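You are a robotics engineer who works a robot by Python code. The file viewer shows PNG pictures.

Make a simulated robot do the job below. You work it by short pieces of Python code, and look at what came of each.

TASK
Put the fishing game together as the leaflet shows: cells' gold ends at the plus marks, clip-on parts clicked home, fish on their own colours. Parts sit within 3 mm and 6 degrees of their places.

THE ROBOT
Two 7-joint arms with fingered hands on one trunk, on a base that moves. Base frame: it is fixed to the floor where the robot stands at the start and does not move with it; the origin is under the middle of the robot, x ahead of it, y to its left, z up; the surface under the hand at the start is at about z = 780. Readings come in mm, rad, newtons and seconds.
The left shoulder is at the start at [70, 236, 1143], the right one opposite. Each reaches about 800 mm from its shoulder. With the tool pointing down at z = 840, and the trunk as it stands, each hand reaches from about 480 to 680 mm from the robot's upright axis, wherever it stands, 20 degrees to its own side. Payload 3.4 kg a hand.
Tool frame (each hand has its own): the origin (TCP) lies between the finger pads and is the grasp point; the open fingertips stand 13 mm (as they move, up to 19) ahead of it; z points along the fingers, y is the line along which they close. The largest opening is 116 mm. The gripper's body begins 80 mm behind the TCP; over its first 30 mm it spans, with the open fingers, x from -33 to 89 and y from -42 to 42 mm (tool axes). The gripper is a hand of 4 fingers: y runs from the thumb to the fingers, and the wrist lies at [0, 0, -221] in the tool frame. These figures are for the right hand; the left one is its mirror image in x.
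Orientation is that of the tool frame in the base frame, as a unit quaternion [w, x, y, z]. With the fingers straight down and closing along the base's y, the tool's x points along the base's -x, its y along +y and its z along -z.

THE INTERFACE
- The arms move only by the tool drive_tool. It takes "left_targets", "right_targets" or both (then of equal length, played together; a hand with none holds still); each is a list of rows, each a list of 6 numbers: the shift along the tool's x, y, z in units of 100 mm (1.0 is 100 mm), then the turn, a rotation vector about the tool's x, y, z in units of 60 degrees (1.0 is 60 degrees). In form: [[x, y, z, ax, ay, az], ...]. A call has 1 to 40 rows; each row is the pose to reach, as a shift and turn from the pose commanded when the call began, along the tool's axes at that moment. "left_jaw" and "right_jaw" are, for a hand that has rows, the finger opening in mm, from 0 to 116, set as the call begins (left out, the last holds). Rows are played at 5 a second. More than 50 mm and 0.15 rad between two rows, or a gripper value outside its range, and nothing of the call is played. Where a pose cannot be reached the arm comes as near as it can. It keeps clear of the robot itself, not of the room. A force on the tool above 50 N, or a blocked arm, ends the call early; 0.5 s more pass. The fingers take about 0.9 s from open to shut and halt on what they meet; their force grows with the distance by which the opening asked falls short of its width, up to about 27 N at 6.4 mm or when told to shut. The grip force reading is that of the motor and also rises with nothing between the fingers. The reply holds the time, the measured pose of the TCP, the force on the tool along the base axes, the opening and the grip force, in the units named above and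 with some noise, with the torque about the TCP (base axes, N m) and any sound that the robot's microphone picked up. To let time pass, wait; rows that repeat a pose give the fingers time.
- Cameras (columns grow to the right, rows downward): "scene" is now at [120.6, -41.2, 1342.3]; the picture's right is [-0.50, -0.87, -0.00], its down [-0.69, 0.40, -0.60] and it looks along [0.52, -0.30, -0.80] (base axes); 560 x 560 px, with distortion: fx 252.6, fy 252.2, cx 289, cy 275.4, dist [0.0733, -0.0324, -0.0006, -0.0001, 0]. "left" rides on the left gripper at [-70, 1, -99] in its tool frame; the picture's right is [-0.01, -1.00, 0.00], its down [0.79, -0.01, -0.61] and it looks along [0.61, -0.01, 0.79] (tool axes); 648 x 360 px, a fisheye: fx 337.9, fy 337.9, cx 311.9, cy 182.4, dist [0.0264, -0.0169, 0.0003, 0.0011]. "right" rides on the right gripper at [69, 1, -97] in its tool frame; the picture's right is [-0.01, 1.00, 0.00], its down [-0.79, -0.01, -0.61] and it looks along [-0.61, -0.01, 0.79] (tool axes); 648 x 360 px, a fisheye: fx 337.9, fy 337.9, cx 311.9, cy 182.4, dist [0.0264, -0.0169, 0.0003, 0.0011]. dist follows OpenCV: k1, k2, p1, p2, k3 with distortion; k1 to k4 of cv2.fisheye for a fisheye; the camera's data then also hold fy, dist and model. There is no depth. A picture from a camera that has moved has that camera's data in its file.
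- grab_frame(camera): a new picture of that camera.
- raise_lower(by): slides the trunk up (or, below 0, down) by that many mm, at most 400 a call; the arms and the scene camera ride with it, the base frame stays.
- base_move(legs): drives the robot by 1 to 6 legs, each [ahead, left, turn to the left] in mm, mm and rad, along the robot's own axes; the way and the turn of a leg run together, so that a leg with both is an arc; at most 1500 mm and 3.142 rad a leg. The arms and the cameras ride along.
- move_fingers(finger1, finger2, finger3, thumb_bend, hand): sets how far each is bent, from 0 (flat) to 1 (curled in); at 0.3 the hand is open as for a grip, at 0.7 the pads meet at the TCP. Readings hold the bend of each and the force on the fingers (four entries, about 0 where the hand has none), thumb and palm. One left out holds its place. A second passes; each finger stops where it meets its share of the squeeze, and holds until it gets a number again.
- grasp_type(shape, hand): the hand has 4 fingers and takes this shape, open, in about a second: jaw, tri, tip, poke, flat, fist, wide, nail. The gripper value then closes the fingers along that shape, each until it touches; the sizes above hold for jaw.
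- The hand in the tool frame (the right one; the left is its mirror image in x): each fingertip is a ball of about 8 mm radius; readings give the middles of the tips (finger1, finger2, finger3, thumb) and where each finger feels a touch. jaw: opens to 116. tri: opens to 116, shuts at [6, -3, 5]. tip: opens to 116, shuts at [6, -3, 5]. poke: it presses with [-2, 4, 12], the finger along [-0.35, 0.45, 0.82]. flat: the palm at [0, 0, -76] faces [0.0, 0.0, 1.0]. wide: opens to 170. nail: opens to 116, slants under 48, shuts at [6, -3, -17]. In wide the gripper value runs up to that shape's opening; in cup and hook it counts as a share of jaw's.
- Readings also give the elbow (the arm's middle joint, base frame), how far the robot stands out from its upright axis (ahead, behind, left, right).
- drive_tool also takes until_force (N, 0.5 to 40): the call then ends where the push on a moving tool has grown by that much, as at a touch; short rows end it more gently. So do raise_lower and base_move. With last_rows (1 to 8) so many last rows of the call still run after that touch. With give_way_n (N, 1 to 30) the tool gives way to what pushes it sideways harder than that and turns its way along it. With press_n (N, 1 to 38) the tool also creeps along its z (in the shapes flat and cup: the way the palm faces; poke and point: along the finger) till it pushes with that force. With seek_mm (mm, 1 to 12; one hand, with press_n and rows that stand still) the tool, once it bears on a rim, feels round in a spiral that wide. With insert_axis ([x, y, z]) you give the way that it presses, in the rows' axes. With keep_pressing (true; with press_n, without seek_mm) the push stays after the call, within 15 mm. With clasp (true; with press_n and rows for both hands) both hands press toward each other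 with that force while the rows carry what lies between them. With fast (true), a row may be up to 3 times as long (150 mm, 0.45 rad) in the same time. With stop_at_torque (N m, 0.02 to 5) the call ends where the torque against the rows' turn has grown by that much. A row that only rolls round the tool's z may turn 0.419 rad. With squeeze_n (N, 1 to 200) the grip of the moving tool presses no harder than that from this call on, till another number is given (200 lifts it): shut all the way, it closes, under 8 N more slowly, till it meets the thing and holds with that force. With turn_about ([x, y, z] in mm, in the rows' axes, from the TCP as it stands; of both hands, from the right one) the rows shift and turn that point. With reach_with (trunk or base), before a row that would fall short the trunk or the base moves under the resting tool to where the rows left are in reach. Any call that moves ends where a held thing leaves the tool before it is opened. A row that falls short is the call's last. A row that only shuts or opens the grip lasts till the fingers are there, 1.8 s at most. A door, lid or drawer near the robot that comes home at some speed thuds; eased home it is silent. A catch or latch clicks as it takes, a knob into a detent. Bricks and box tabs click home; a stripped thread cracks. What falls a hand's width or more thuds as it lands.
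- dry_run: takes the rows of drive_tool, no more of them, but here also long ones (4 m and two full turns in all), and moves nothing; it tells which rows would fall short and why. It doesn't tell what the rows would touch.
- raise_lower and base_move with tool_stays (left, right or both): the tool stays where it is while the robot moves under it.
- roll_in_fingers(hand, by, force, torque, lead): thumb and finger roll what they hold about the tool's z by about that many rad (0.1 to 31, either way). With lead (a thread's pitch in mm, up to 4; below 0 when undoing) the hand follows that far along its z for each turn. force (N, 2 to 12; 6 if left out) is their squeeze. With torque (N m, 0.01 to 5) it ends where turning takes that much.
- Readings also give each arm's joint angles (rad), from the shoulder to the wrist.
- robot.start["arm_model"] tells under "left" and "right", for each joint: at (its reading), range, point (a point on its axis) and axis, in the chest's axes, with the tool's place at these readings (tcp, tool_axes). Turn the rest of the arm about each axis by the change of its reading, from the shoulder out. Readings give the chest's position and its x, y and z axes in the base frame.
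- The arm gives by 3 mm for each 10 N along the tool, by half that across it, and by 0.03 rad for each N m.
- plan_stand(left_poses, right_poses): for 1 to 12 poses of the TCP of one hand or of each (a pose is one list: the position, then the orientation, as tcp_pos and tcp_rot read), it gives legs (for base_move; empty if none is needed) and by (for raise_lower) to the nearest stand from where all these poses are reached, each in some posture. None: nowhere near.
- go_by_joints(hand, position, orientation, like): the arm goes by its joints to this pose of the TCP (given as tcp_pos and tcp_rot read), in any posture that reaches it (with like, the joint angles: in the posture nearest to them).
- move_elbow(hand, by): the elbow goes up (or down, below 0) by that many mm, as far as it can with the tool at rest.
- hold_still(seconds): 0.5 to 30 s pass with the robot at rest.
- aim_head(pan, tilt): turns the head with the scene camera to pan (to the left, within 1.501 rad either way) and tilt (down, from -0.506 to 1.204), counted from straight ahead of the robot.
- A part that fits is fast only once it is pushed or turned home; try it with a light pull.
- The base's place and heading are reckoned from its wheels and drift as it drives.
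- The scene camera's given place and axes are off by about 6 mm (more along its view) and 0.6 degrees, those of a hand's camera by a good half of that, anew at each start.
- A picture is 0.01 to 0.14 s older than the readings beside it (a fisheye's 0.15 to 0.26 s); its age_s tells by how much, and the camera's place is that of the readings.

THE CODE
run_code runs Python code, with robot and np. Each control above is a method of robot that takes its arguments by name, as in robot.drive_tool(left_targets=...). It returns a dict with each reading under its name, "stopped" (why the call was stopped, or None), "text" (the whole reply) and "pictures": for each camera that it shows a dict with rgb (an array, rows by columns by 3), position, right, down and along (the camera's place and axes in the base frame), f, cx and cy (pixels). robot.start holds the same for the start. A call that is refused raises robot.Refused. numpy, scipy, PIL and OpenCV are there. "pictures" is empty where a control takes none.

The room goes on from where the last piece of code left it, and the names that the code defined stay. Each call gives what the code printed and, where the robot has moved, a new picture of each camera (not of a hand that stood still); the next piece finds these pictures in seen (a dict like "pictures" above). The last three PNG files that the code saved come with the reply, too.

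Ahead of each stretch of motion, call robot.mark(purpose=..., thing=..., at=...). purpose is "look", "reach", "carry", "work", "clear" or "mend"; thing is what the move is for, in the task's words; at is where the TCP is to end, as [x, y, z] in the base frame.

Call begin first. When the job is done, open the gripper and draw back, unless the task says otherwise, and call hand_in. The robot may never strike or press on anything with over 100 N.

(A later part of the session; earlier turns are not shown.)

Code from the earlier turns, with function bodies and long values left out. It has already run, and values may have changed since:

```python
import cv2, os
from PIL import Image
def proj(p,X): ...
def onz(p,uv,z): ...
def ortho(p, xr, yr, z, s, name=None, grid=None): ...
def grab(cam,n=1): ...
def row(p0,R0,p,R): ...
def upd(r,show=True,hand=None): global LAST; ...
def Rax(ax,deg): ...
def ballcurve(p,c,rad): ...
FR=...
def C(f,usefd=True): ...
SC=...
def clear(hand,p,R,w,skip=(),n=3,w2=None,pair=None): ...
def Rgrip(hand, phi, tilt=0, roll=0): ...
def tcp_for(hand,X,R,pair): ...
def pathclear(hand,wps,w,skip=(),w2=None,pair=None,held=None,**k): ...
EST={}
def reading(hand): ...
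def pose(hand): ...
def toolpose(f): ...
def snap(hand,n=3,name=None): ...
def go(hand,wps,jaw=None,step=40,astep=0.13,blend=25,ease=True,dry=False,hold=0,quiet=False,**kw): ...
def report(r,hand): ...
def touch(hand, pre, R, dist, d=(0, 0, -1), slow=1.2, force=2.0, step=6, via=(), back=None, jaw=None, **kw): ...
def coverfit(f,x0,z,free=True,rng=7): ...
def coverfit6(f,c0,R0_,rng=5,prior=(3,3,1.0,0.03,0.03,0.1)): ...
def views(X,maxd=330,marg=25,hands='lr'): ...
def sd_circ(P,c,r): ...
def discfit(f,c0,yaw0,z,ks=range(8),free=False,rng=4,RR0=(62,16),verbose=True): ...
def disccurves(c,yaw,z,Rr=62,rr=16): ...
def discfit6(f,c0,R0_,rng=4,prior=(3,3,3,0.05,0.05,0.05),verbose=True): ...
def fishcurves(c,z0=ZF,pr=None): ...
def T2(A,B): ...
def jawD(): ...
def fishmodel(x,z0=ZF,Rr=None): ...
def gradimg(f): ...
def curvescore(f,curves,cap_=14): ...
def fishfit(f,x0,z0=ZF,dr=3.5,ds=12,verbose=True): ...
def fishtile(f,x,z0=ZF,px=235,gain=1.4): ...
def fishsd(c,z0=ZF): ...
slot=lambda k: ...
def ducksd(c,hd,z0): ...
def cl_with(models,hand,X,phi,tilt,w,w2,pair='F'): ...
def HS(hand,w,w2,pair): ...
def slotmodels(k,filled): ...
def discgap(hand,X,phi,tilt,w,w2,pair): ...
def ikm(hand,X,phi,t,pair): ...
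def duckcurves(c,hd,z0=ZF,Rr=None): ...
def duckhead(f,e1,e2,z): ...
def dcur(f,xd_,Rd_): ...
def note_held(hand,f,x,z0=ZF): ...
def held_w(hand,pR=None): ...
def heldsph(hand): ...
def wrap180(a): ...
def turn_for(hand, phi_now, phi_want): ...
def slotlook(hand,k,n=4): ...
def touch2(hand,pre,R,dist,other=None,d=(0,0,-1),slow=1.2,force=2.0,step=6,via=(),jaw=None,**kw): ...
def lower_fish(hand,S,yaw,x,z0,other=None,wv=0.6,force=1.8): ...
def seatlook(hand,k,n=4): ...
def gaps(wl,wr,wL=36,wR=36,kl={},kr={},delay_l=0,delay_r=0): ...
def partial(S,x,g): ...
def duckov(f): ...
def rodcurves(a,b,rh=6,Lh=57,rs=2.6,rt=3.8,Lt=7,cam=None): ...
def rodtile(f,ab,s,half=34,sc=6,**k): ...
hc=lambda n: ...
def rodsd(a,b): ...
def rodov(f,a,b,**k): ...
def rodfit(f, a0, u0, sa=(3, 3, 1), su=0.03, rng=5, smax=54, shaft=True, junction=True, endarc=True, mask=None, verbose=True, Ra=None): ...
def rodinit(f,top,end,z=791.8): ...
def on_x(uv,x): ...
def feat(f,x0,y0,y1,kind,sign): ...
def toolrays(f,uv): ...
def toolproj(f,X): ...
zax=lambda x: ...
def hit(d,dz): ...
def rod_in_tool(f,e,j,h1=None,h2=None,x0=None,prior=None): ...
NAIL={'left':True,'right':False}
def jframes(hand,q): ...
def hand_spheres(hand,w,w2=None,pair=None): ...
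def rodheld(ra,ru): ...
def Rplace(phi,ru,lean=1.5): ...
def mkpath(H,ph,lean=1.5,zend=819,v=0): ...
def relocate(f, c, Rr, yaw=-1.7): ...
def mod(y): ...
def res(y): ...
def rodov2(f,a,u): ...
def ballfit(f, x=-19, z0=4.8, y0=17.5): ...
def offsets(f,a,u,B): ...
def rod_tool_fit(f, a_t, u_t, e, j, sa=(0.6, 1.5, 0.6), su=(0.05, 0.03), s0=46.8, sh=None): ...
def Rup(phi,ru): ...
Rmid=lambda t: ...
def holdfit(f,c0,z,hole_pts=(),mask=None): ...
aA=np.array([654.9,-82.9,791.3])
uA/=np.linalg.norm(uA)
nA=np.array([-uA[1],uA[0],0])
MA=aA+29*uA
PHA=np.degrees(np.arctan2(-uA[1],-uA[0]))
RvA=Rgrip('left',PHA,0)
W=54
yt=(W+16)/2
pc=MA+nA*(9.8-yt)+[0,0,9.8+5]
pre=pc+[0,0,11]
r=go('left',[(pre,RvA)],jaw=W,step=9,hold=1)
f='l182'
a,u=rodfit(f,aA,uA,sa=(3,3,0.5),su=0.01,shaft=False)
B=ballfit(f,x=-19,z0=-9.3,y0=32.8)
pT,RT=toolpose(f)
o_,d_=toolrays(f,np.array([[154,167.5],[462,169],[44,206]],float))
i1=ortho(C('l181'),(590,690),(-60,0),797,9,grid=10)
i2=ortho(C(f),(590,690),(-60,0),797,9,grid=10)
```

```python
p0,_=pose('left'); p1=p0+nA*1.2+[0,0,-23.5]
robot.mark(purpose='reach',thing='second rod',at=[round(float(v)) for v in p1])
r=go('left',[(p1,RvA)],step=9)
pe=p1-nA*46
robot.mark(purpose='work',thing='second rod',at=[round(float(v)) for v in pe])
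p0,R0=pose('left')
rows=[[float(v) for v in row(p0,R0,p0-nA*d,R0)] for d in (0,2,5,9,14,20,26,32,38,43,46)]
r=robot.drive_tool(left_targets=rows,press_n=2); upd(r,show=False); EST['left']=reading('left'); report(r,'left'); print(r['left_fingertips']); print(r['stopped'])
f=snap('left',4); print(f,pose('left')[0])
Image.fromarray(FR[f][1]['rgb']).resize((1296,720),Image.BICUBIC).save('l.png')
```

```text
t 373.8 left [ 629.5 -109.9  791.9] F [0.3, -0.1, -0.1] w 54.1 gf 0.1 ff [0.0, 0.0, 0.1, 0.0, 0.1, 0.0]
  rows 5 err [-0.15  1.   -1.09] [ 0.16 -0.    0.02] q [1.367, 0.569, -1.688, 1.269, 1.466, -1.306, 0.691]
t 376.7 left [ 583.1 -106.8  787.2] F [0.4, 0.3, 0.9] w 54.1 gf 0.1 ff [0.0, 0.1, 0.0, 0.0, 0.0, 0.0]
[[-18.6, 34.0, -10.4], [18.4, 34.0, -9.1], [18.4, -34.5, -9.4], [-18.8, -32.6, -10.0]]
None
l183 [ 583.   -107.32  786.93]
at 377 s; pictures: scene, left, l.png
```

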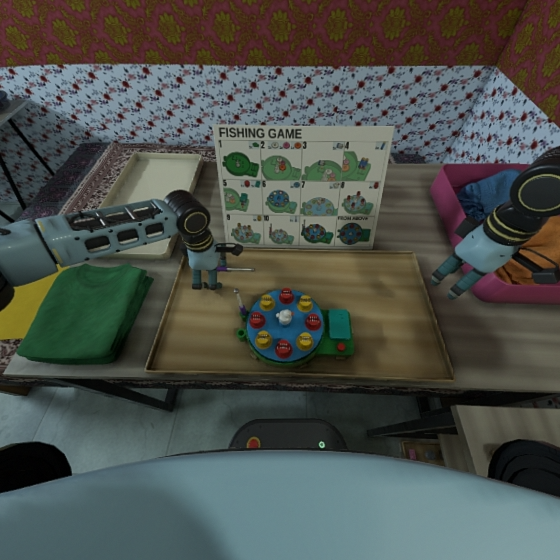

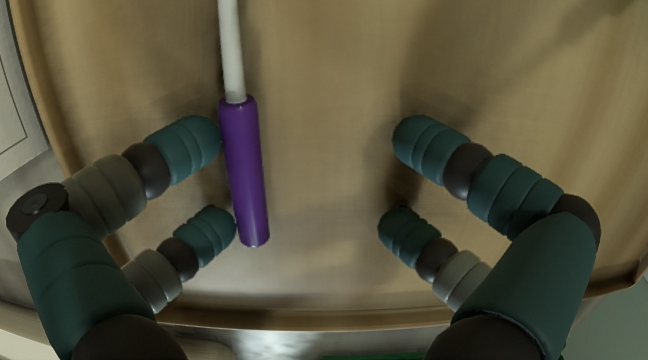

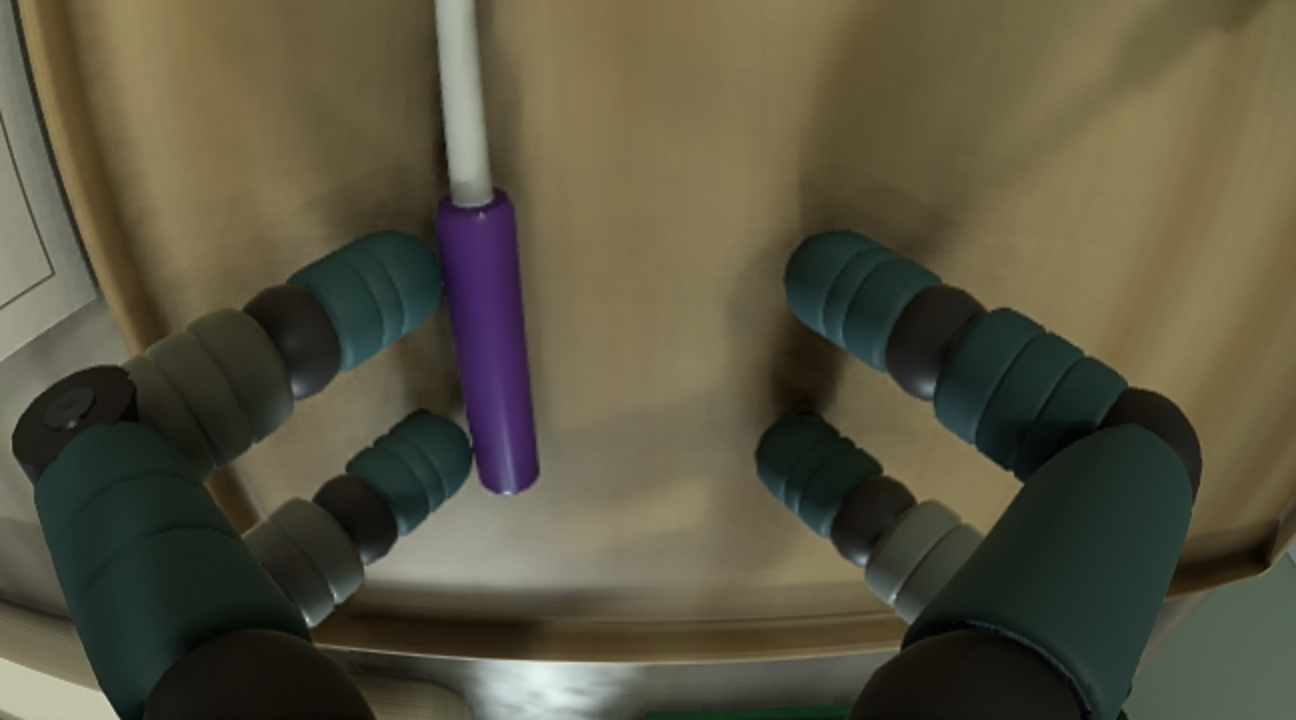

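```python
f='l183'
a,u=rodfit(f,aA-nA*50,uA,sa=(3,3,1.0),su=0.01,shaft=False)
B=ballfit(f,x=-19,z0=-9.3,y0=33.5); print(B)
pT,RT=toolpose(f)
print('rod in tool',(a+29*u-pT)@RT, u@RT)
i1=ortho(C('l181'),(560,650),(-50,10),797,9,grid=10); i2=ortho(C('l182'),(560,650),(-50,10),797,9,grid=10); i3=ortho(C(f),(560,650),(-50,10),797,9,grid=10)
Image.fromarray(np.hstack([i1,i2,i3])).save('o.png')
p=grab('scene',3); ortho(p,(520,700),(-260,60),791,5,'o2.png',grid=20);
```

```text
l183 end [604.45 -82.12 793.59] dir [-0.0364, -0.9992, -0.0184] shift [-0.32 -1.22  1.41] turn [ 0.04 -1.07]
    side5.8 n40 -0.03 | side5.8 n40 -0.03 | end(0.4, 5.5) n14 0.05 | end(55.7, 2.9) n14 -0.02
[[-19.    33.85 -10.85]
 [-19.   -33.65 -10.84]]
rod in tool [-2.96 20.53 -6.13] [-1.    0.    0.02]
at 377 s; pictures: o.png, o2.png
```

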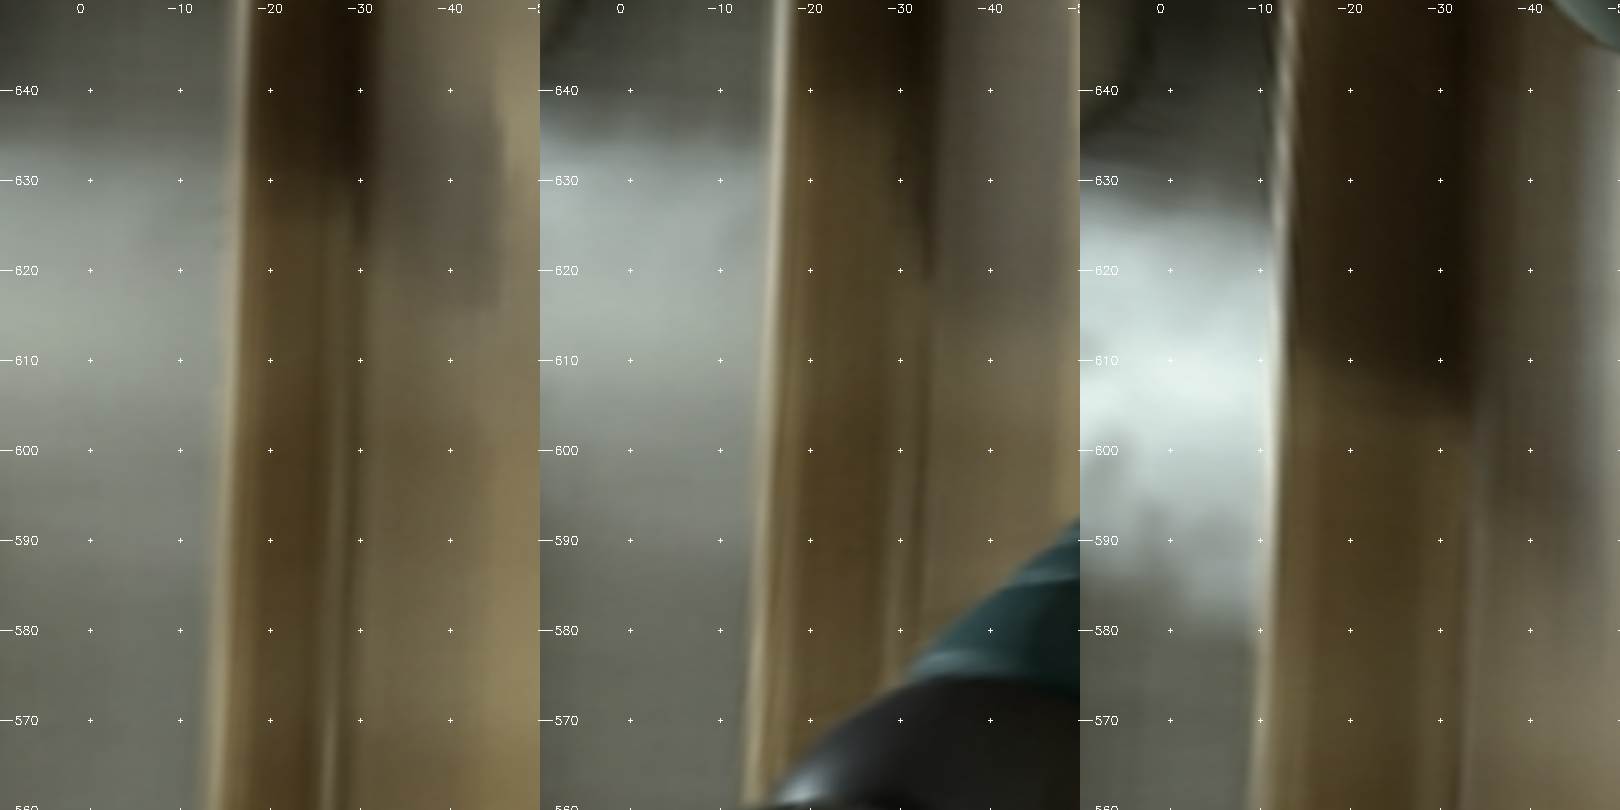

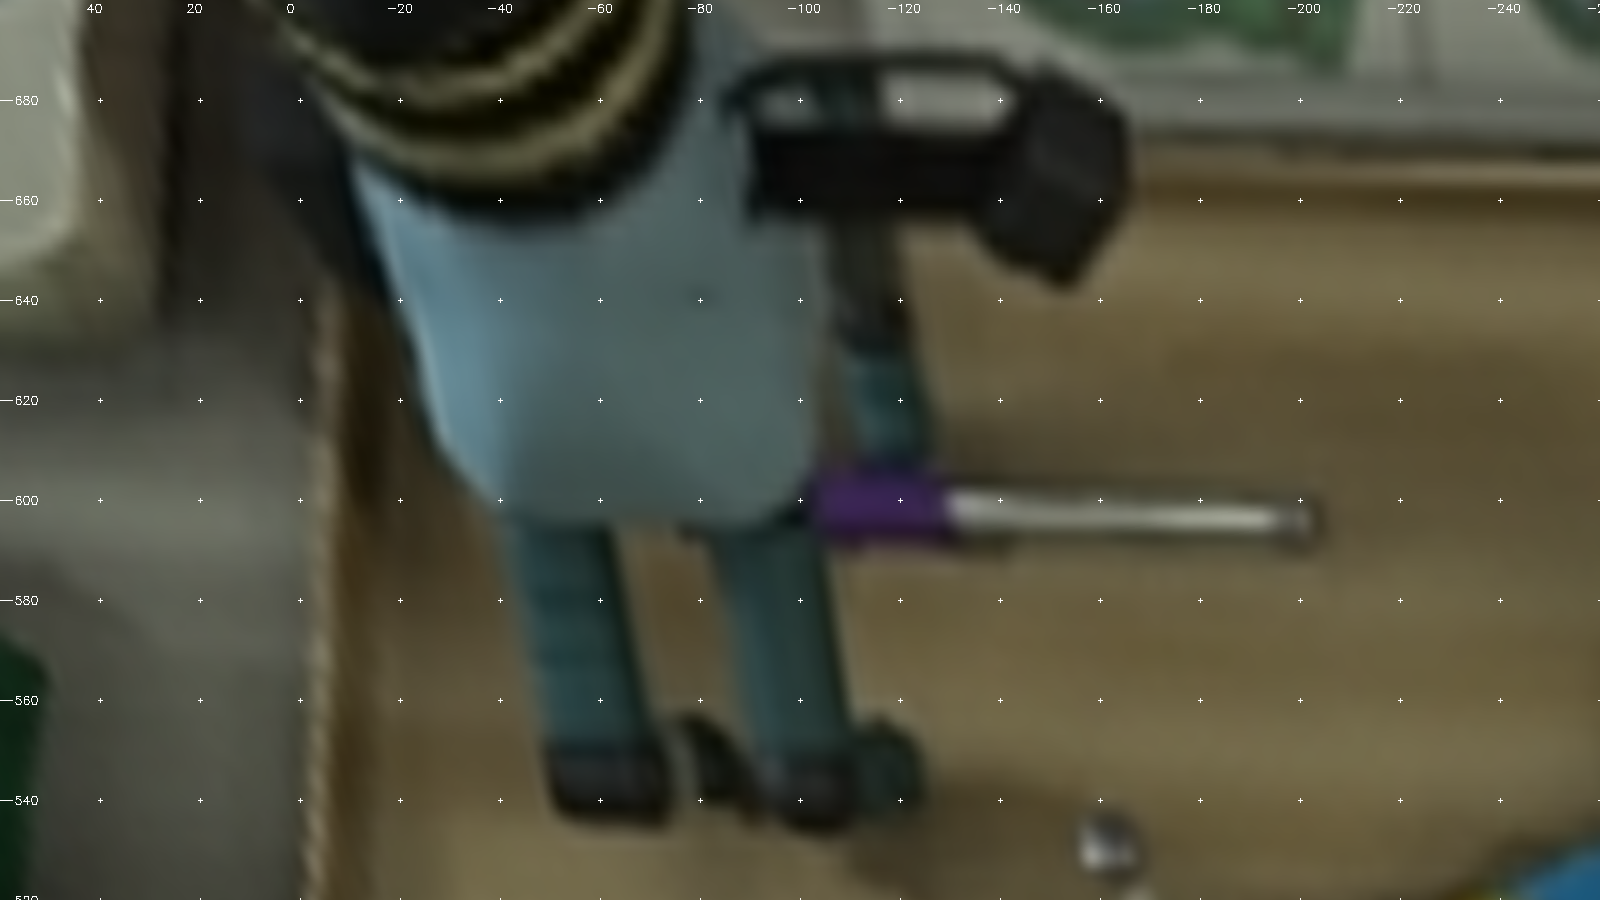

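```python
aA=a.copy(); aA[2]=793.06; uA=np.array([u[0],u[1],0]); uA/=np.linalg.norm(uA); nA=np.array([-uA[1],uA[0],0]); MA=aA+29*uA
PHA=np.degrees(np.arctan2(-uA[1],-uA[0])); RvA=Rgrip('left',PHA,0); print(PHA,MA)
p0,_=pose('left'); p1=np.array([MA[0],MA[1],p0[2]+1.5])
robot.mark(purpose='reach',thing='second rod',at=[round(float(MA[0])),round(float(MA[1])),779])
r=go('left',[(p0+nA*3+[0,0,2],RvA),(p1,RvA)],step=9,blend=3)
r=touch('left',p1-[0,0,5],RvA,8,slow=1.2,force=2.0,step=2.5,jaw=20)
print(r['left_fingertips'])
f=snap('left',4); print(f,pose('left')[0])
Image.fromarray(FR[f][1]['rgb']).resize((1296,720),Image.BICUBIC).save('l.png')
```

```text
87.91301112901152 [ 603.4  -111.1   793.06]
t 378.1 left [ 604.  -111.3  786. ] F [0.2, -0.3, -0.7] w 54.1 gf 0.1 ff [0.0, 0.0, 0.1, 0.1, 0.1, 0.1]
  rows 4 err [ 0.6  -0.2  -2.43] [-0.4   0.09 -0.18] q [1.346, 0.642, -1.681, 1.415, 1.429, -1.299, 0.768]
t 380.4 left [ 604.5 -110.6  776.8] F [-0.4, -0.3, -0.8] w 20.6 gf 0.1 ff [0.0, 0.0, 0.1, 0.0, 0.0, 0.0]
  >> stopped in row 9 (left hand): the force on the tool changed by as much as was asked; the commanded pose now lies on the row's line, as far along as the tool got
  went 6.6 of 8.0 off line [1.1 0.5 0. ] stopped stopped in row 9 (left hand): the force on the tool changed by as much as was asked; the commanded pose now lies on the row's line, as far along as the tool got
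[[-19.5, 18.0, -16.7], [19.1, 17.6, -18.0], [18.9, -16.9, -16.9], [-18.9, -17.4, -17.8]]
l184 [ 604.04 -111.52  777.4 ]
at 380 s; pictures: scene, left, l.png
```

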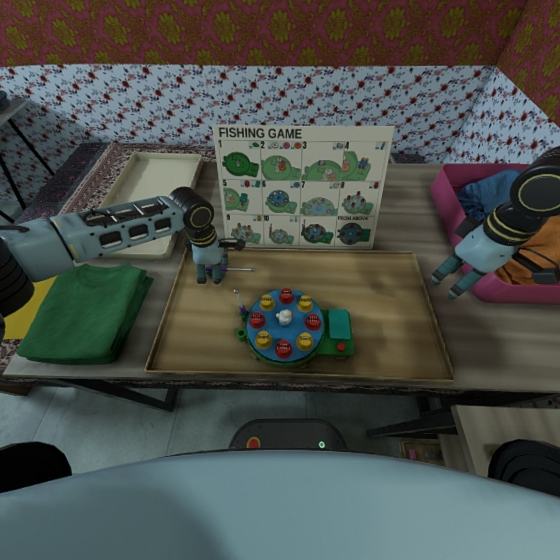

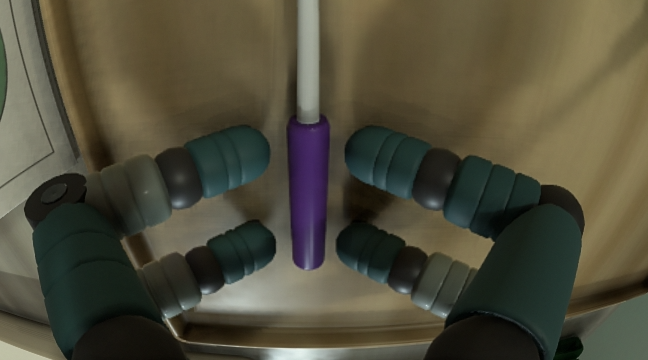

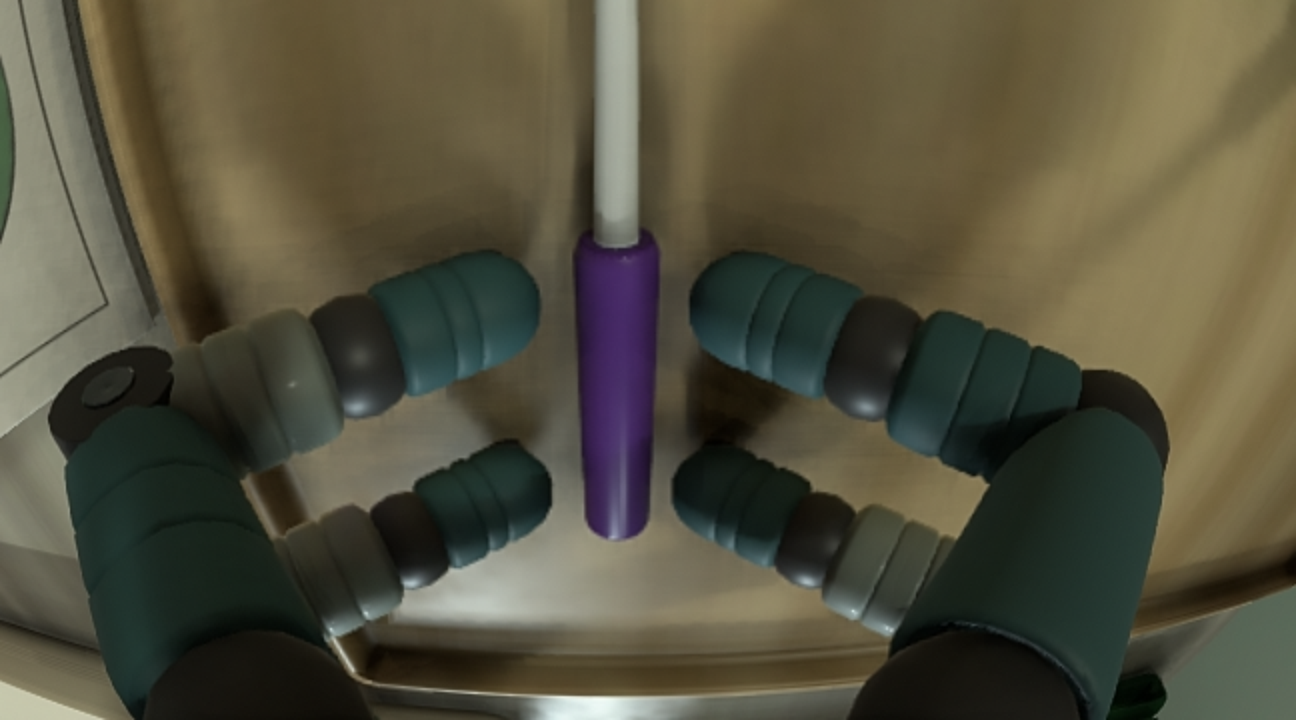

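```python
f='l184'
a,u=rodfit(f,aA-[0,0,1.5],uA,sa=(3,3,2.0),su=0.01,shaft=False)
B=ballfit(f,x=-19,z0=-17.5,y0=17.5); print(B)
pT,RT=toolpose(f)
print('rod in tool',(a+29*u-pT)@RT, u@RT)
zr=(a+29*u)[2]; zf=zr-5.85
im=FR[f][1]['rgb'].astype(float); col=im[:,300:320].mean((1,2)); print(np.c_[np.arange(320,356),col[320:356].round(0)].T)
print('floor',zf)
for v in (327,328,329,346,347,348): print(v,onz(C(f),np.array([[310,v]],float),zf).round(1),onz(C(f),np.array([[310,v]],float),zf+11.5).round(1))
```

```text
l184 end [604.65 -82.46 792.14] dir [-0.0385, -0.9988, -0.0316] shift [ 0.1  -0.31 -0.94] turn [ 0.13 -1.81]
    side5.8 n40 -0.06 | side5.8 n40 -0.09 | end(0.4, 5.5) n14 0.02 | end(55.7, 2.9) n14 0.00
[[-19.    18.12 -18.41]
 [-19.   -18.46 -18.6 ]]
rod in tool [  0.04  -0.5  -13.82] [-1.   -0.    0.03]
[[320. 321. 322. 323. 324. 325. 326. 327. 328. 329. 330. 331. 332. 333. 334. 335. 336. 337. 338. 339. 340. 341. 342. 343. 344. 345. 346. 347. 348. 349. 350.
  351. 352. 353. 354. 355.]
 [ 94.  92.  87.  86.  87.  88.  89.  74.  63.  62.  66.  67.  65.  60.  55.  57.  58.  59.  61.  62.  64.  66.  66.  70.  76.  83.  81.  93. 181. 222. 221.
  220. 220. 219. 219. 219.]]
floor 785.3757693975016
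327 [[606.3 -16.9 785.4]] [[605.6 -38.1 796.9]]
328 [[606.4 -15.8 785.4]] [[605.6 -37.1 796.9]]
329 [[606.4 -14.6 785.4]] [[605.6 -36.1 796.9]]
346 [[607.2   7.2 785.4]] [[606.3 -17.2 796.9]]
347 [[607.2   8.6 785.4]] [[606.4 -16.  796.9]]
348 [[607.3  10.  785.4]] [[606.4 -14.7 796.9]]
at 380 s; pictures: none, as the robot has not moved
```

```python
p0,R0=pose('left'); R0=RvA
uA=np.array([u[0],u[1],0]); uA/=np.linalg.norm(uA); nA=np.array([-uA[1],uA[0],0])
Ps=a+22.6*u; Ps[2]=zr
plan=[(0,8,0),(2,16,0),(16,21,1),(41,22,3),(66,22,5),(82,20,6.5),(87,16.5,7),(87.6,14.3,7)]
poses=[]
for dy,dz,pt in plan:
    Q=Rax(nA,pt); poses.append((Ps-uA*dy+[0,0,dz]+Q@(p0-Ps),Q@R0))
rows=[[float(v) for v in row(p0,R0,p,R)] for p,R in poses]
print(np.round(rows,3)); print(robot.dry_run(left_targets=rows)['text'][:200])
print(clear('left',*poses[-1],22,skip=('rodA',),n=4))
robot.mark(purpose='reach',thing='second rod',at=[round(float(v)) for v in p0])
r1=robot.drive_tool(left_targets=[[0,0,0,0,0,0]],left_jaw=0,squeeze_n=5,press_n=3)
ok=6<r1['left_gripper_width']<14.5
if ok:
    robot.mark(purpose='carry',thing='second rod',at=[round(float(v)) for v in poses[-1][0]])
    r2=robot.drive_tool(left_targets=rows)
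    if not r2['stopped']:
        robot.mark(purpose='clear',thing='second rod',at=[round(float(v)) for v in poses[-1][0]])
        r3=robot.drive_tool(left_targets=[[0,0,0,0,0,0]],left_jaw=21)
    else: r3=r2
else: r2=r3=r1
for r in (r1,r2,r3): report(r,'left'); print('   ',r['left_fingertips'])
upd(r3,show=False); EST['left']=reading('left')
f=snap('left',4); print(f,pose('left')[0],poses[-1][0])
Image.fromarray(FR[f][1]['rgb']).resize((1296,720),Image.BICUBIC).save('l.png')
```

```text
[[ 0.    0.   -0.08  0.    0.    0.  ]
 [ 0.02  0.   -0.16  0.    0.    0.  ]
 [ 0.16  0.   -0.21 -0.    0.02 -0.  ]
 [ 0.42  0.   -0.22 -0.    0.05 -0.  ]
 [ 0.67  0.   -0.21 -0.    0.08 -0.  ]
 [ 0.84  0.   -0.19 -0.    0.11  0.  ]
 [ 0.89  0.   -0.16 -0.    0.12 -0.  ]
 [ 0.89  0.   -0.14 -0.    0.12 -0.  ]]
every row is in reach
left fingertips at the last pose, as now bent (base frame): [[624.0, -44.0, 806.0], [626.0, -6.0, 811.0], [590.0, -5.0, 810.0], [588.0, -42.0, 807.0]]
[(5.5, 'wallL', 'nail'), (11.1, 'floor', 'nail'), (20.7, 'wallF', 'proxN'), (32.8, 'ltray', 'tipF')]
t 382.2 left [ 604.  -111.8  778. ] F [0.6, 1.0, 3.0] w 8.4 gf 4.7 ff [4.6, 3.8, 4.1, 0.0, 3.9, 0.1]
  >> left_touch: [[-17.8, 5.9, -15.7], [19.1, 5.6, -16.7], [19.0, -5.2, -16.2], [-19.6, -5.6, -16.9]]
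    [[-19.0, 10.8, -18.7], [19.5, 11.8, -18.5], [18.8, -11.2, -17.9], [-17.9, -12.5, -18.1]]
t 384.2 left [606.6 -21.1 790. ] F [-0.7, -0.1, -0.4] w 8.4 gf 4.9 ff [3.5, 3.4, 3.5, 0.1, 3.5, 0.0]
  >> left_touch: [[-18.0, 4.7, -15.8], [18.6, 5.6, -15.8], [17.7, -5.3, -16.0], [-18.9, -5.9, -16.2]]
    [[-19.0, 10.8, -18.7], [19.5, 11.8, -18.5], [18.8, -11.2, -17.9], [-17.9, -12.5, -18.1]]
t 385.2 left [606.8 -21.3 789.9] F [0.3, -0.2, 0.0] w 21.3 gf 0.0 ff [0.0, 0.0, 0.0, 0.1, 0.1, 0.0]
  >> left_mean force: [0.01, -0.12, 0.05]
  >> right_mean force: [-0.02, -0.12, -0.33]
    [[-19.2, 17.6, -16.5], [19.0, 18.7, -16.9], [19.5, -17.7, -16.9], [-17.8, -19.7, -18.2]]
l185 [607.32 -21.77 789.85] [607.48 -22.25 791.02]
at 385 s; pictures: scene, left, l.png
```

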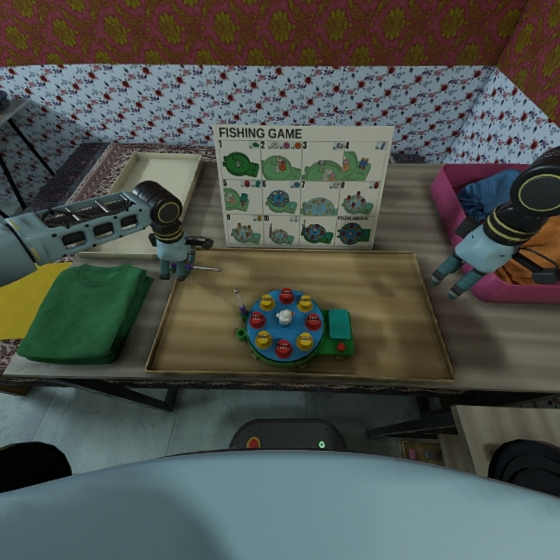

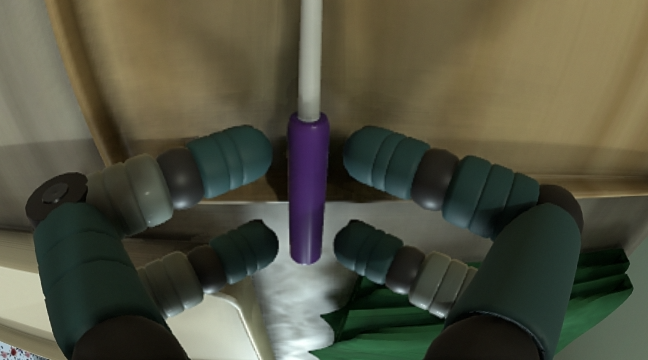

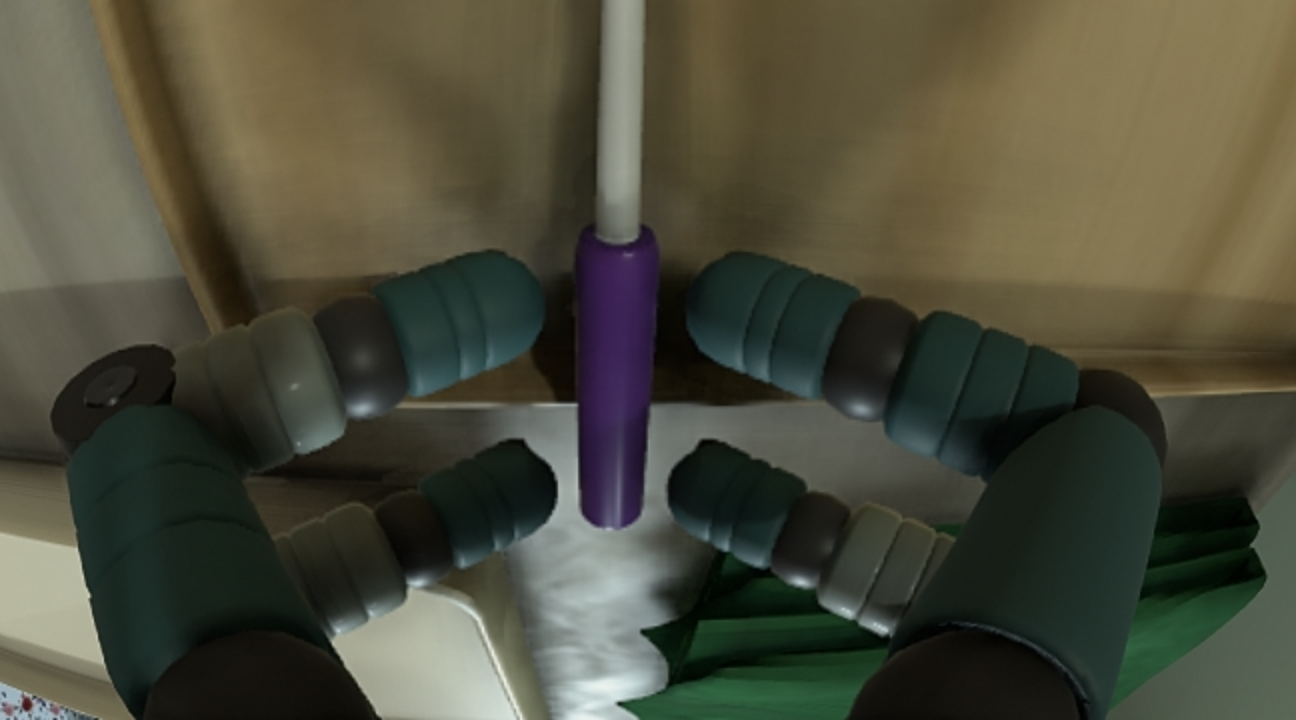

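```python
f='l185'
u0=Rax(nA,7)@uA; a0=Ps-uA*87.6+[0,0,11.6]-22.6*u0
a,u=rodfit(f,a0,u0,sa=(3,3,2.0),su=0.02,shaft=False)
print(a0,u0, 'axis at 46',a+46*u)
aP,uP=a.copy(),u.copy()
# resting geometry: 7 deg down
uh=np.array([u[0],u[1],0]); uh/=np.linalg.norm(uh); PHP=np.degrees(np.arctan2(-uh[1],-uh[0])); print(PHP)
uP=uh*np.cos(np.radians(7))+[0,0,-np.sin(np.radians(7))]; X=a+46*u; aP=X-46*uP
SC['rodA']=rodsd(aP,aP+131*uP)
RG=Rgrip('left',PHP,-44); pG=tcp_for('left',X,RG,'N'); print(pG, uP@RG)
NAIL['left']=False
print('grip',clear('left',pG,RG,20,n=5)); print('shut',clear('left',pG,RG,0,skip=('rodA',),n=5))
for back,up in ((15,12),(20,12),(15,18),(25,15)):
    pH=pG-back*RG[:,2]+[0,0,up]
    print(back,up,pH,[clear('left',pH+6*RG[:,2]*(30<w_<100),RG,w_,n=2) for w_ in (20,60,90,116)])
```

```text
l185 end [609.07   5.48 805.37] dir [-0.065, -0.9904, -0.1216] shift [-0.23  0.62 -0.2 ] turn [1.54 0.02]
    side5.8 n40 -0.15 | side5.8 n40 -0.07 | end(0.4, 5.5) n14 0.00 | end(55.7, 2.9) n14 -0.02
[608.02   4.92 805.58] [-0.04 -0.99 -0.12] axis at 46 [606.08 -40.08 799.78]
86.24299273888847
[606.75 -29.91 816.57] [-0.8  0.  -0.6]
grip [(4.5, 'rodA', 'tipN'), (6.3, 'floor', 'tipN'), (16.1, 'wallL', 'tipN'), (27.6, 'wallF', 'proxN'), (42.3, 'ltray', 'tipF')]
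shut [(6.3, 'floor', 'tipN'), (16.5, 'wallL', 'tipN'), (29.5, 'wallF', 'proxN'), (45.4, 'ltray', 'tipF'), (64.1, 'leaflet', 'proxN')]
15 12 [606.07 -40.31 839.36] [[(16.4, 'rodA', 'tipN'), (29.1, 'floor', 'tipN')], [(24.8, 'floor', 'tipN'), (27.9, 'wallL', 'tipN')], [(17.8, 'wallF', 'tipN'), (24.8, 'floor', 'tipN')], [(17.6, 'wallF', 'tipN'), (29.1, 'floor', 'tipN')]]
20 12 [605.84 -43.77 842.96] [[(19.8, 'rodA', 'tipN'), (32.7, 'floor', 'tipN')], [(28.3, 'floor', 'tipN'), (30.7, 'wallF', 'tipN')], [(20.9, 'wallF', 'tipN'), (28.3, 'floor', 'tipN')], [(21.2, 'wallF', 'tipN'), (32.7, 'floor', 'tipN')]]
15 18 [606.07 -40.31 845.36] [[(21.3, 'rodA', 'tipN'), (35.1, 'floor', 'tipN')], [(30.8, 'floor', 'tipN'), (31.6, 'wallL', 'tipN')], [(22.9, 'wallF', 'tipN'), (30.8, 'floor', 'tipN')], [(23.6, 'wallF', 'tipN'), (35.1, 'floor', 'tipN')]]
25 15 [605.61 -47.24 849.56] [[(26.1, 'rodA', 'tipN'), (39.3, 'floor', 'tipN')], [(34.9, 'floor', 'tipN'), (35.0, 'rodA', 'tipN')], [(26.7, 'wallF', 'tipN'), (34.9, 'floor', 'tipN')], [(27.8, 'wallF', 'tipN'), (39.3, 'floor', 'tipN')]]
at 385 s; pictures: none, as the robot has not moved
```

```python
p0,R0=pose('left'); pH=pG-15*RG[:,2]+[0,0,12]
wl=[(p0+[0,0,14],R0),(pH,RG)]
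NAIL['left']=True; print(pathclear('left',wl,21,step=12,blend=6))
robot.mark(purpose='reach',thing='second rod',at=[round(float(v)) for v in pG])
r=go('left',wl,step=12,blend=6,dry=True)
r=robot.grasp_type(shape='tip',hand='left'); upd(r,show=False); report(r,'left'); NAIL['left']=False
f=snap('left',4); print(f,pose('left')[0])
Image.fromarray(FR[f][1]['rgb']).resize((1296,720),Image.BICUBIC).save('l.png')
a,u=rodfit(f,aP,uP,sa=(3,3,2.0),su=0.02,shaft=False); print(a+46*u)
```

```text
[(7.9, 'rodA', 'tipN', [607.0, -22.0, 796.0]), (9.7, 'wallL', 'nail', [607.0, -22.0, 796.0]), (16.1, 'floor', 'nail', [607.0, -22.0, 796.0]), (25.5, 'wallF', 'proxN', [607.0, -22.0, 796.0])]
t 387.3 left [606.  -41.  839.7] F [0.5, 0.8, -0.2] w 21.4 gf 0.0 ff [0.0, 0.0, 0.0, 0.0, 0.0, 0.0]
  rows 8 err [-0.07 -0.69  0.34] [ 0.19 -0.51  0.23] q [1.475, 0.394, -1.923, 1.346, 1.108, -1.796, 0.956]
t 388.2 left [605.9 -40.8 839.7] F [-0.1, 0.0, -0.1] w 114.9 gf 0.2 ff [0.1, 0.0, 0.1, 0.0, 0.0, 0.0]
l186 [605.62 -40.6  839.43]
l186 end [609.07   7.63 803.89] dir [-0.0612, -0.9912, -0.1175] shift [ 0.18  2.12 -1.29] turn [-0.23  0.25]
    side5.8 n40 -0.10 | side5.8 n40 -0.18 | end(0.4, 5.5) n10 0.01 | end(55.7, 2.9) n14 -0.00
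[606.25 -37.97 798.48]
at 388 s; pictures: scene, left, l.png
```

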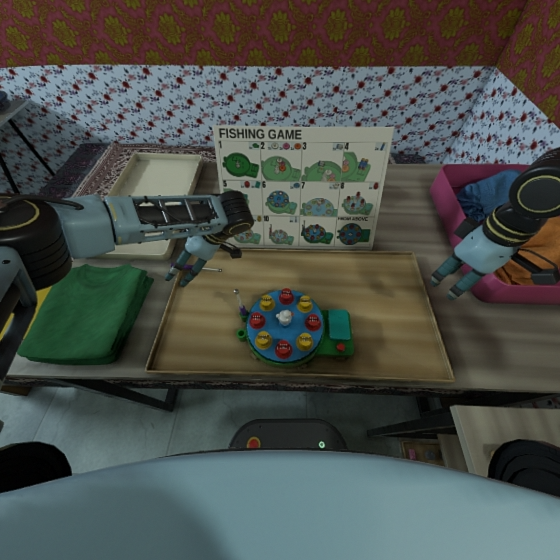

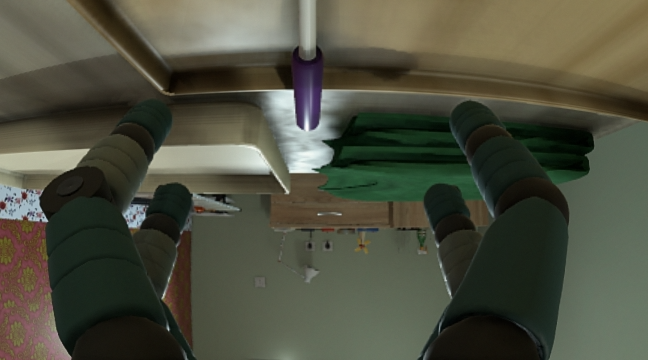

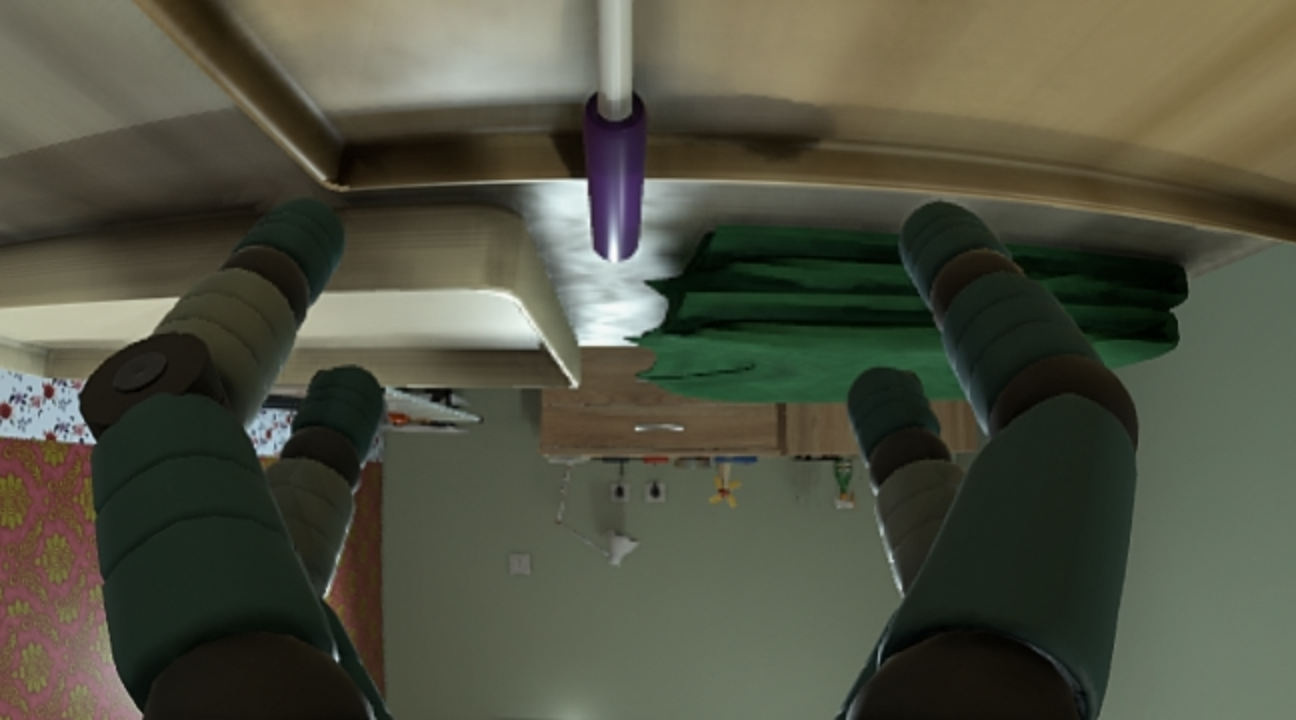

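```python
X=np.array([606.2,-39.3,799.1]); pG=tcp_for('left',X,RG,'N'); aP=X-46*uP
r=go('left',[(pG,RG)],jaw=20,step=7,hold=1)
f=snap('left',4); print(f,pose('left')[0])
Image.fromarray(FR[f][1]['rgb']).resize((1296,720),Image.BICUBIC).save('l.png')
a,u=rodfit(f,aP,uP,sa=(3,1.5,2.0),su=0.015,shaft=False); B=ballfit(f); s_,e=offsets(f,a,u,B); print(e)
```

```text
t 390.1 left [606.  -28.9 815.7] F [-0.9, -0.3, 0.0] w 19.7 gf 0.0 ff [0.1, 0.0, 0.0, 0.1, 0.0, 0.0]
  rows 7 err [-0.87  0.23 -0.2 ] [0.24 0.03 0.19] q [1.431, 0.394, -1.939, 1.297, 1.082, -1.749, 0.939]
l187 [606.8  -29.56 815.74]
l187 end [609.28   7.95 803.67] dir [-0.0617, -0.9912, -0.1174] shift [ 0.25  1.66 -0.82] turn [-0.2   0.25]
    side5.8 n40 -0.07 | side5.8 n40 -0.11 | end(0.4, 5.5) n8 0.05 | end(55.7, 2.9) n14 -0.00
tips at s=49.1, lateral 0.65, toward the palm side 2.38 balls [[-19.0, 18.9, 3.1], [-19.0, -17.3, 3.2]]
[ 0.63 -0.32  2.36]
at 390 s; pictures: scene, left, l.png
```

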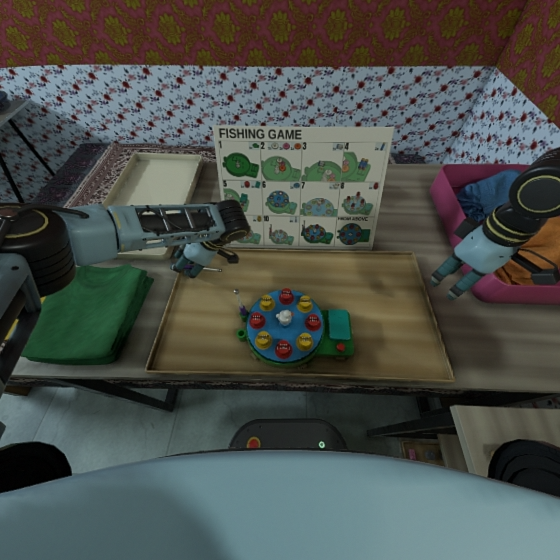

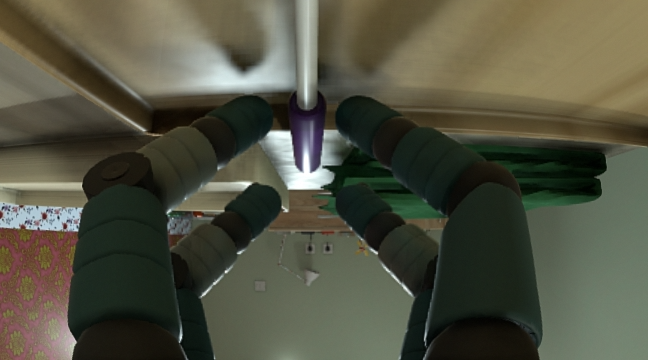

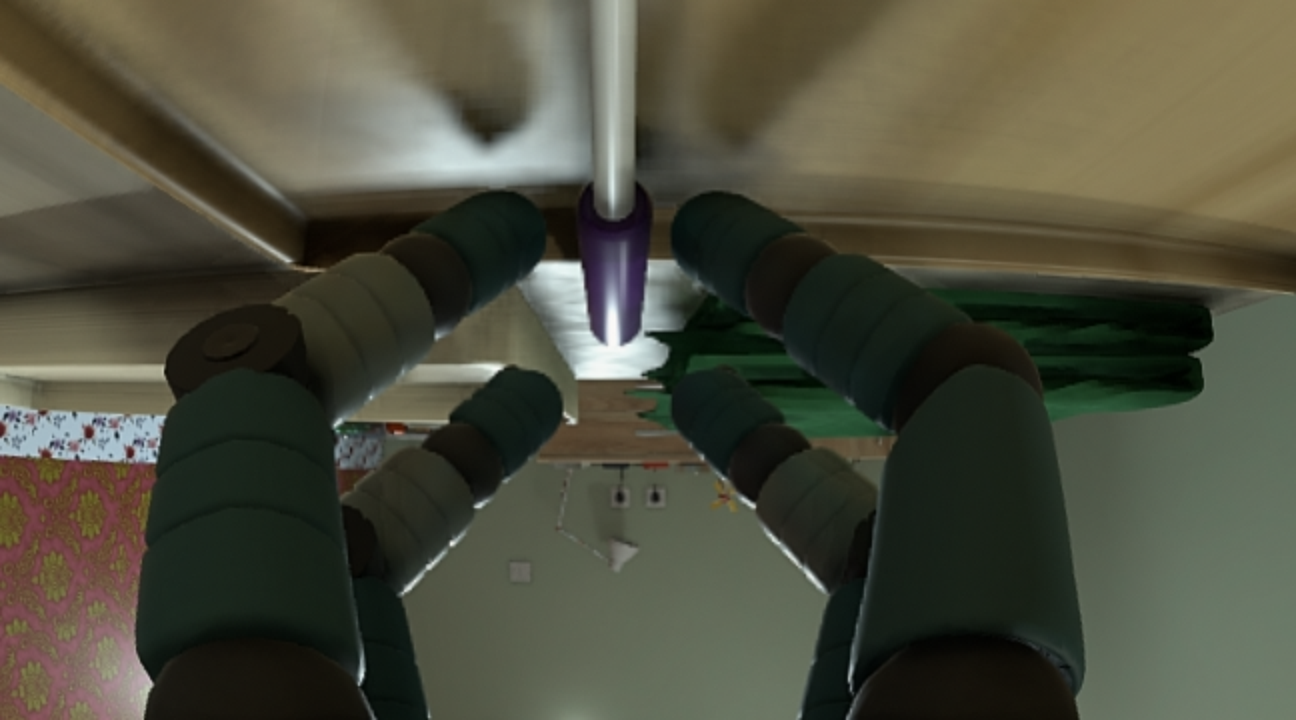

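```python
pT,RT=toolpose(f); at=(a-pT)@RT; ut=u@RT; print('tool',at,ut,'crossing',at+ut*(-19-at[0])/ut[0])
im=FR[f][1]['rgb']; S=8; x0,y0,x1,y1=230,70,390,200
big_=cv2.resize(np.clip(im[y0:y1,x0:x1].astype(float)*1.6,0,255).astype(np.uint8),None,fx=S,fy=S,interpolation=cv2.INTER_CUBIC); cam=C(f)
def dr(uv,col):
    for p_ in uv: cv2.circle(big_,(int((p_[0]-x0+.5)*S),int((p_[1]-y0+.5)*S)),1,col,-1)
e1=np.cross(u,[0,0,1.]); e1/=np.linalg.norm(e1); e2=np.cross(u,e1); th=np.linspace(0,2*np.pi,70)[:,None]
for s__,r_ in ((0.4,5.5),(54,5.8),(55.7,2.9)): dr(proj(cam,a+s__*u+r_*(np.cos(th)*e1+np.sin(th)*e2)),(255,255,0))
for b in B: dr(ballcurve(cam,pT+RT@b,8) if ballcurve(cam,pT+RT@b,8).shape[1]==2 else proj(cam,ballcurve(cam,pT+RT@b,8)),(0,255,255))
Image.fromarray(big_).save('z.png')
print([ (k,ballfit(k).round(1).tolist()) for k in ('l180',)])
```

```text
tool [18.59  0.1  34.84] [-0.79  0.   -0.61] crossing [-19.     0.16   6.13]
[('l180', [[-19.0, 18.4, 3.3], [-19.0, -18.2, 4.0]])]
at 390 s; pictures: z.png
```

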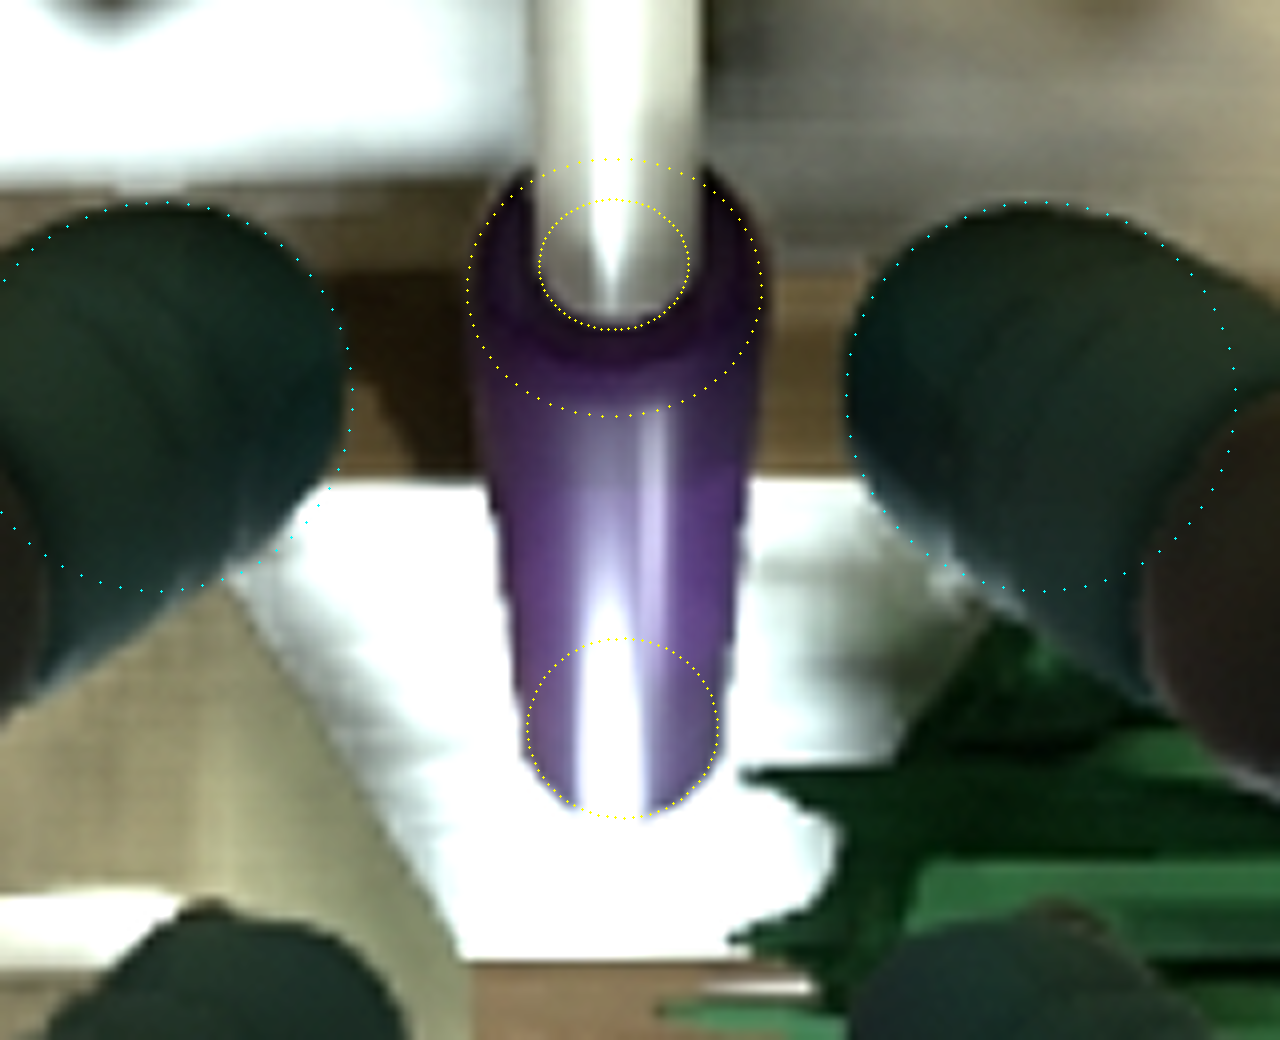

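```python
ks=[k for k in FR if k.startswith('l') and k[1:].isdigit() and 166<=int(k[1:])<=179]
for k in ks:
    pT_,RT_=toolpose(k); print(k,pT_.round(1),RT_[:,2].round(2),FR[k][1]['tips'][0])
def crop(k,S=4): 
    im=cv2.resize(np.clip(FR[k][1]['rgb'][70:200,250:365].astype(float)*1.5,0,255).astype(np.uint8),None,fx=S,fy=S,interpolation=cv2.INTER_CUBIC); cv2.putText(im,k,(5,20),0,0.7,(255,255,0),2); return im
L=[crop(k) for k in ks[-11:]+['l187']]
Image.fromarray(np.vstack([np.hstack(L[i:i+4]) for i in range(0,12,4)])).save('z.png')
```

```text
l166 [ 603.1 -378.4  777.8] [-0.  0. -1.] [-19.1  18.2 -18.3]
l167 [ 603.1 -378.5  777.9] [-0.  0. -1.] [-19.    7.5 -18.9]
l168 [ 602.7 -378.4  801.7] [-0. -0. -1.] [-19.8   6.3 -19.2]
l169 [ 497.8 -205.1  904.4] [-0.45 -0.37 -0.81] [-19.3   5.2 -18.7]
l170 [ 495.3 -201.   904.3] [-0.46 -0.4  -0.79] [-19.3   5.2 -18.7]
l172 [ 497.7 -204.3  904.2] [-0.44 -0.37 -0.82] [-18.9  63.1   6.7]
l173 [ 513.6 -196.3  845.1] [ 0.12  0.08 -0.99] [-19.1  17.9   4. ]
l174 [ 512.1 -197.7  819.9] [ 0.12  0.08 -0.99] [-19.1  17.9   4. ]
l175 [ 512.  -197.8  819.8] [ 0.12  0.08 -0.99] [-18.5  13.2   5. ]
l176 [ 463.9 -184.1  850.5] [-0.23 -0.77 -0.59] [-18.5  13.2   5. ]
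l177 [ 464.4 -184.7  839.2] [-0.24 -0.77 -0.59] [-18.5  13.2   5. ]
l178 [ 464.7 -184.4  822.2] [-0.24 -0.77 -0.59] [-18.5  13.2   5. ]
l179 [ 465.1 -184.8  820.4] [-0.24 -0.77 -0.59] [-19.   17.5   4.8]
at 390 s; pictures: z.png
```

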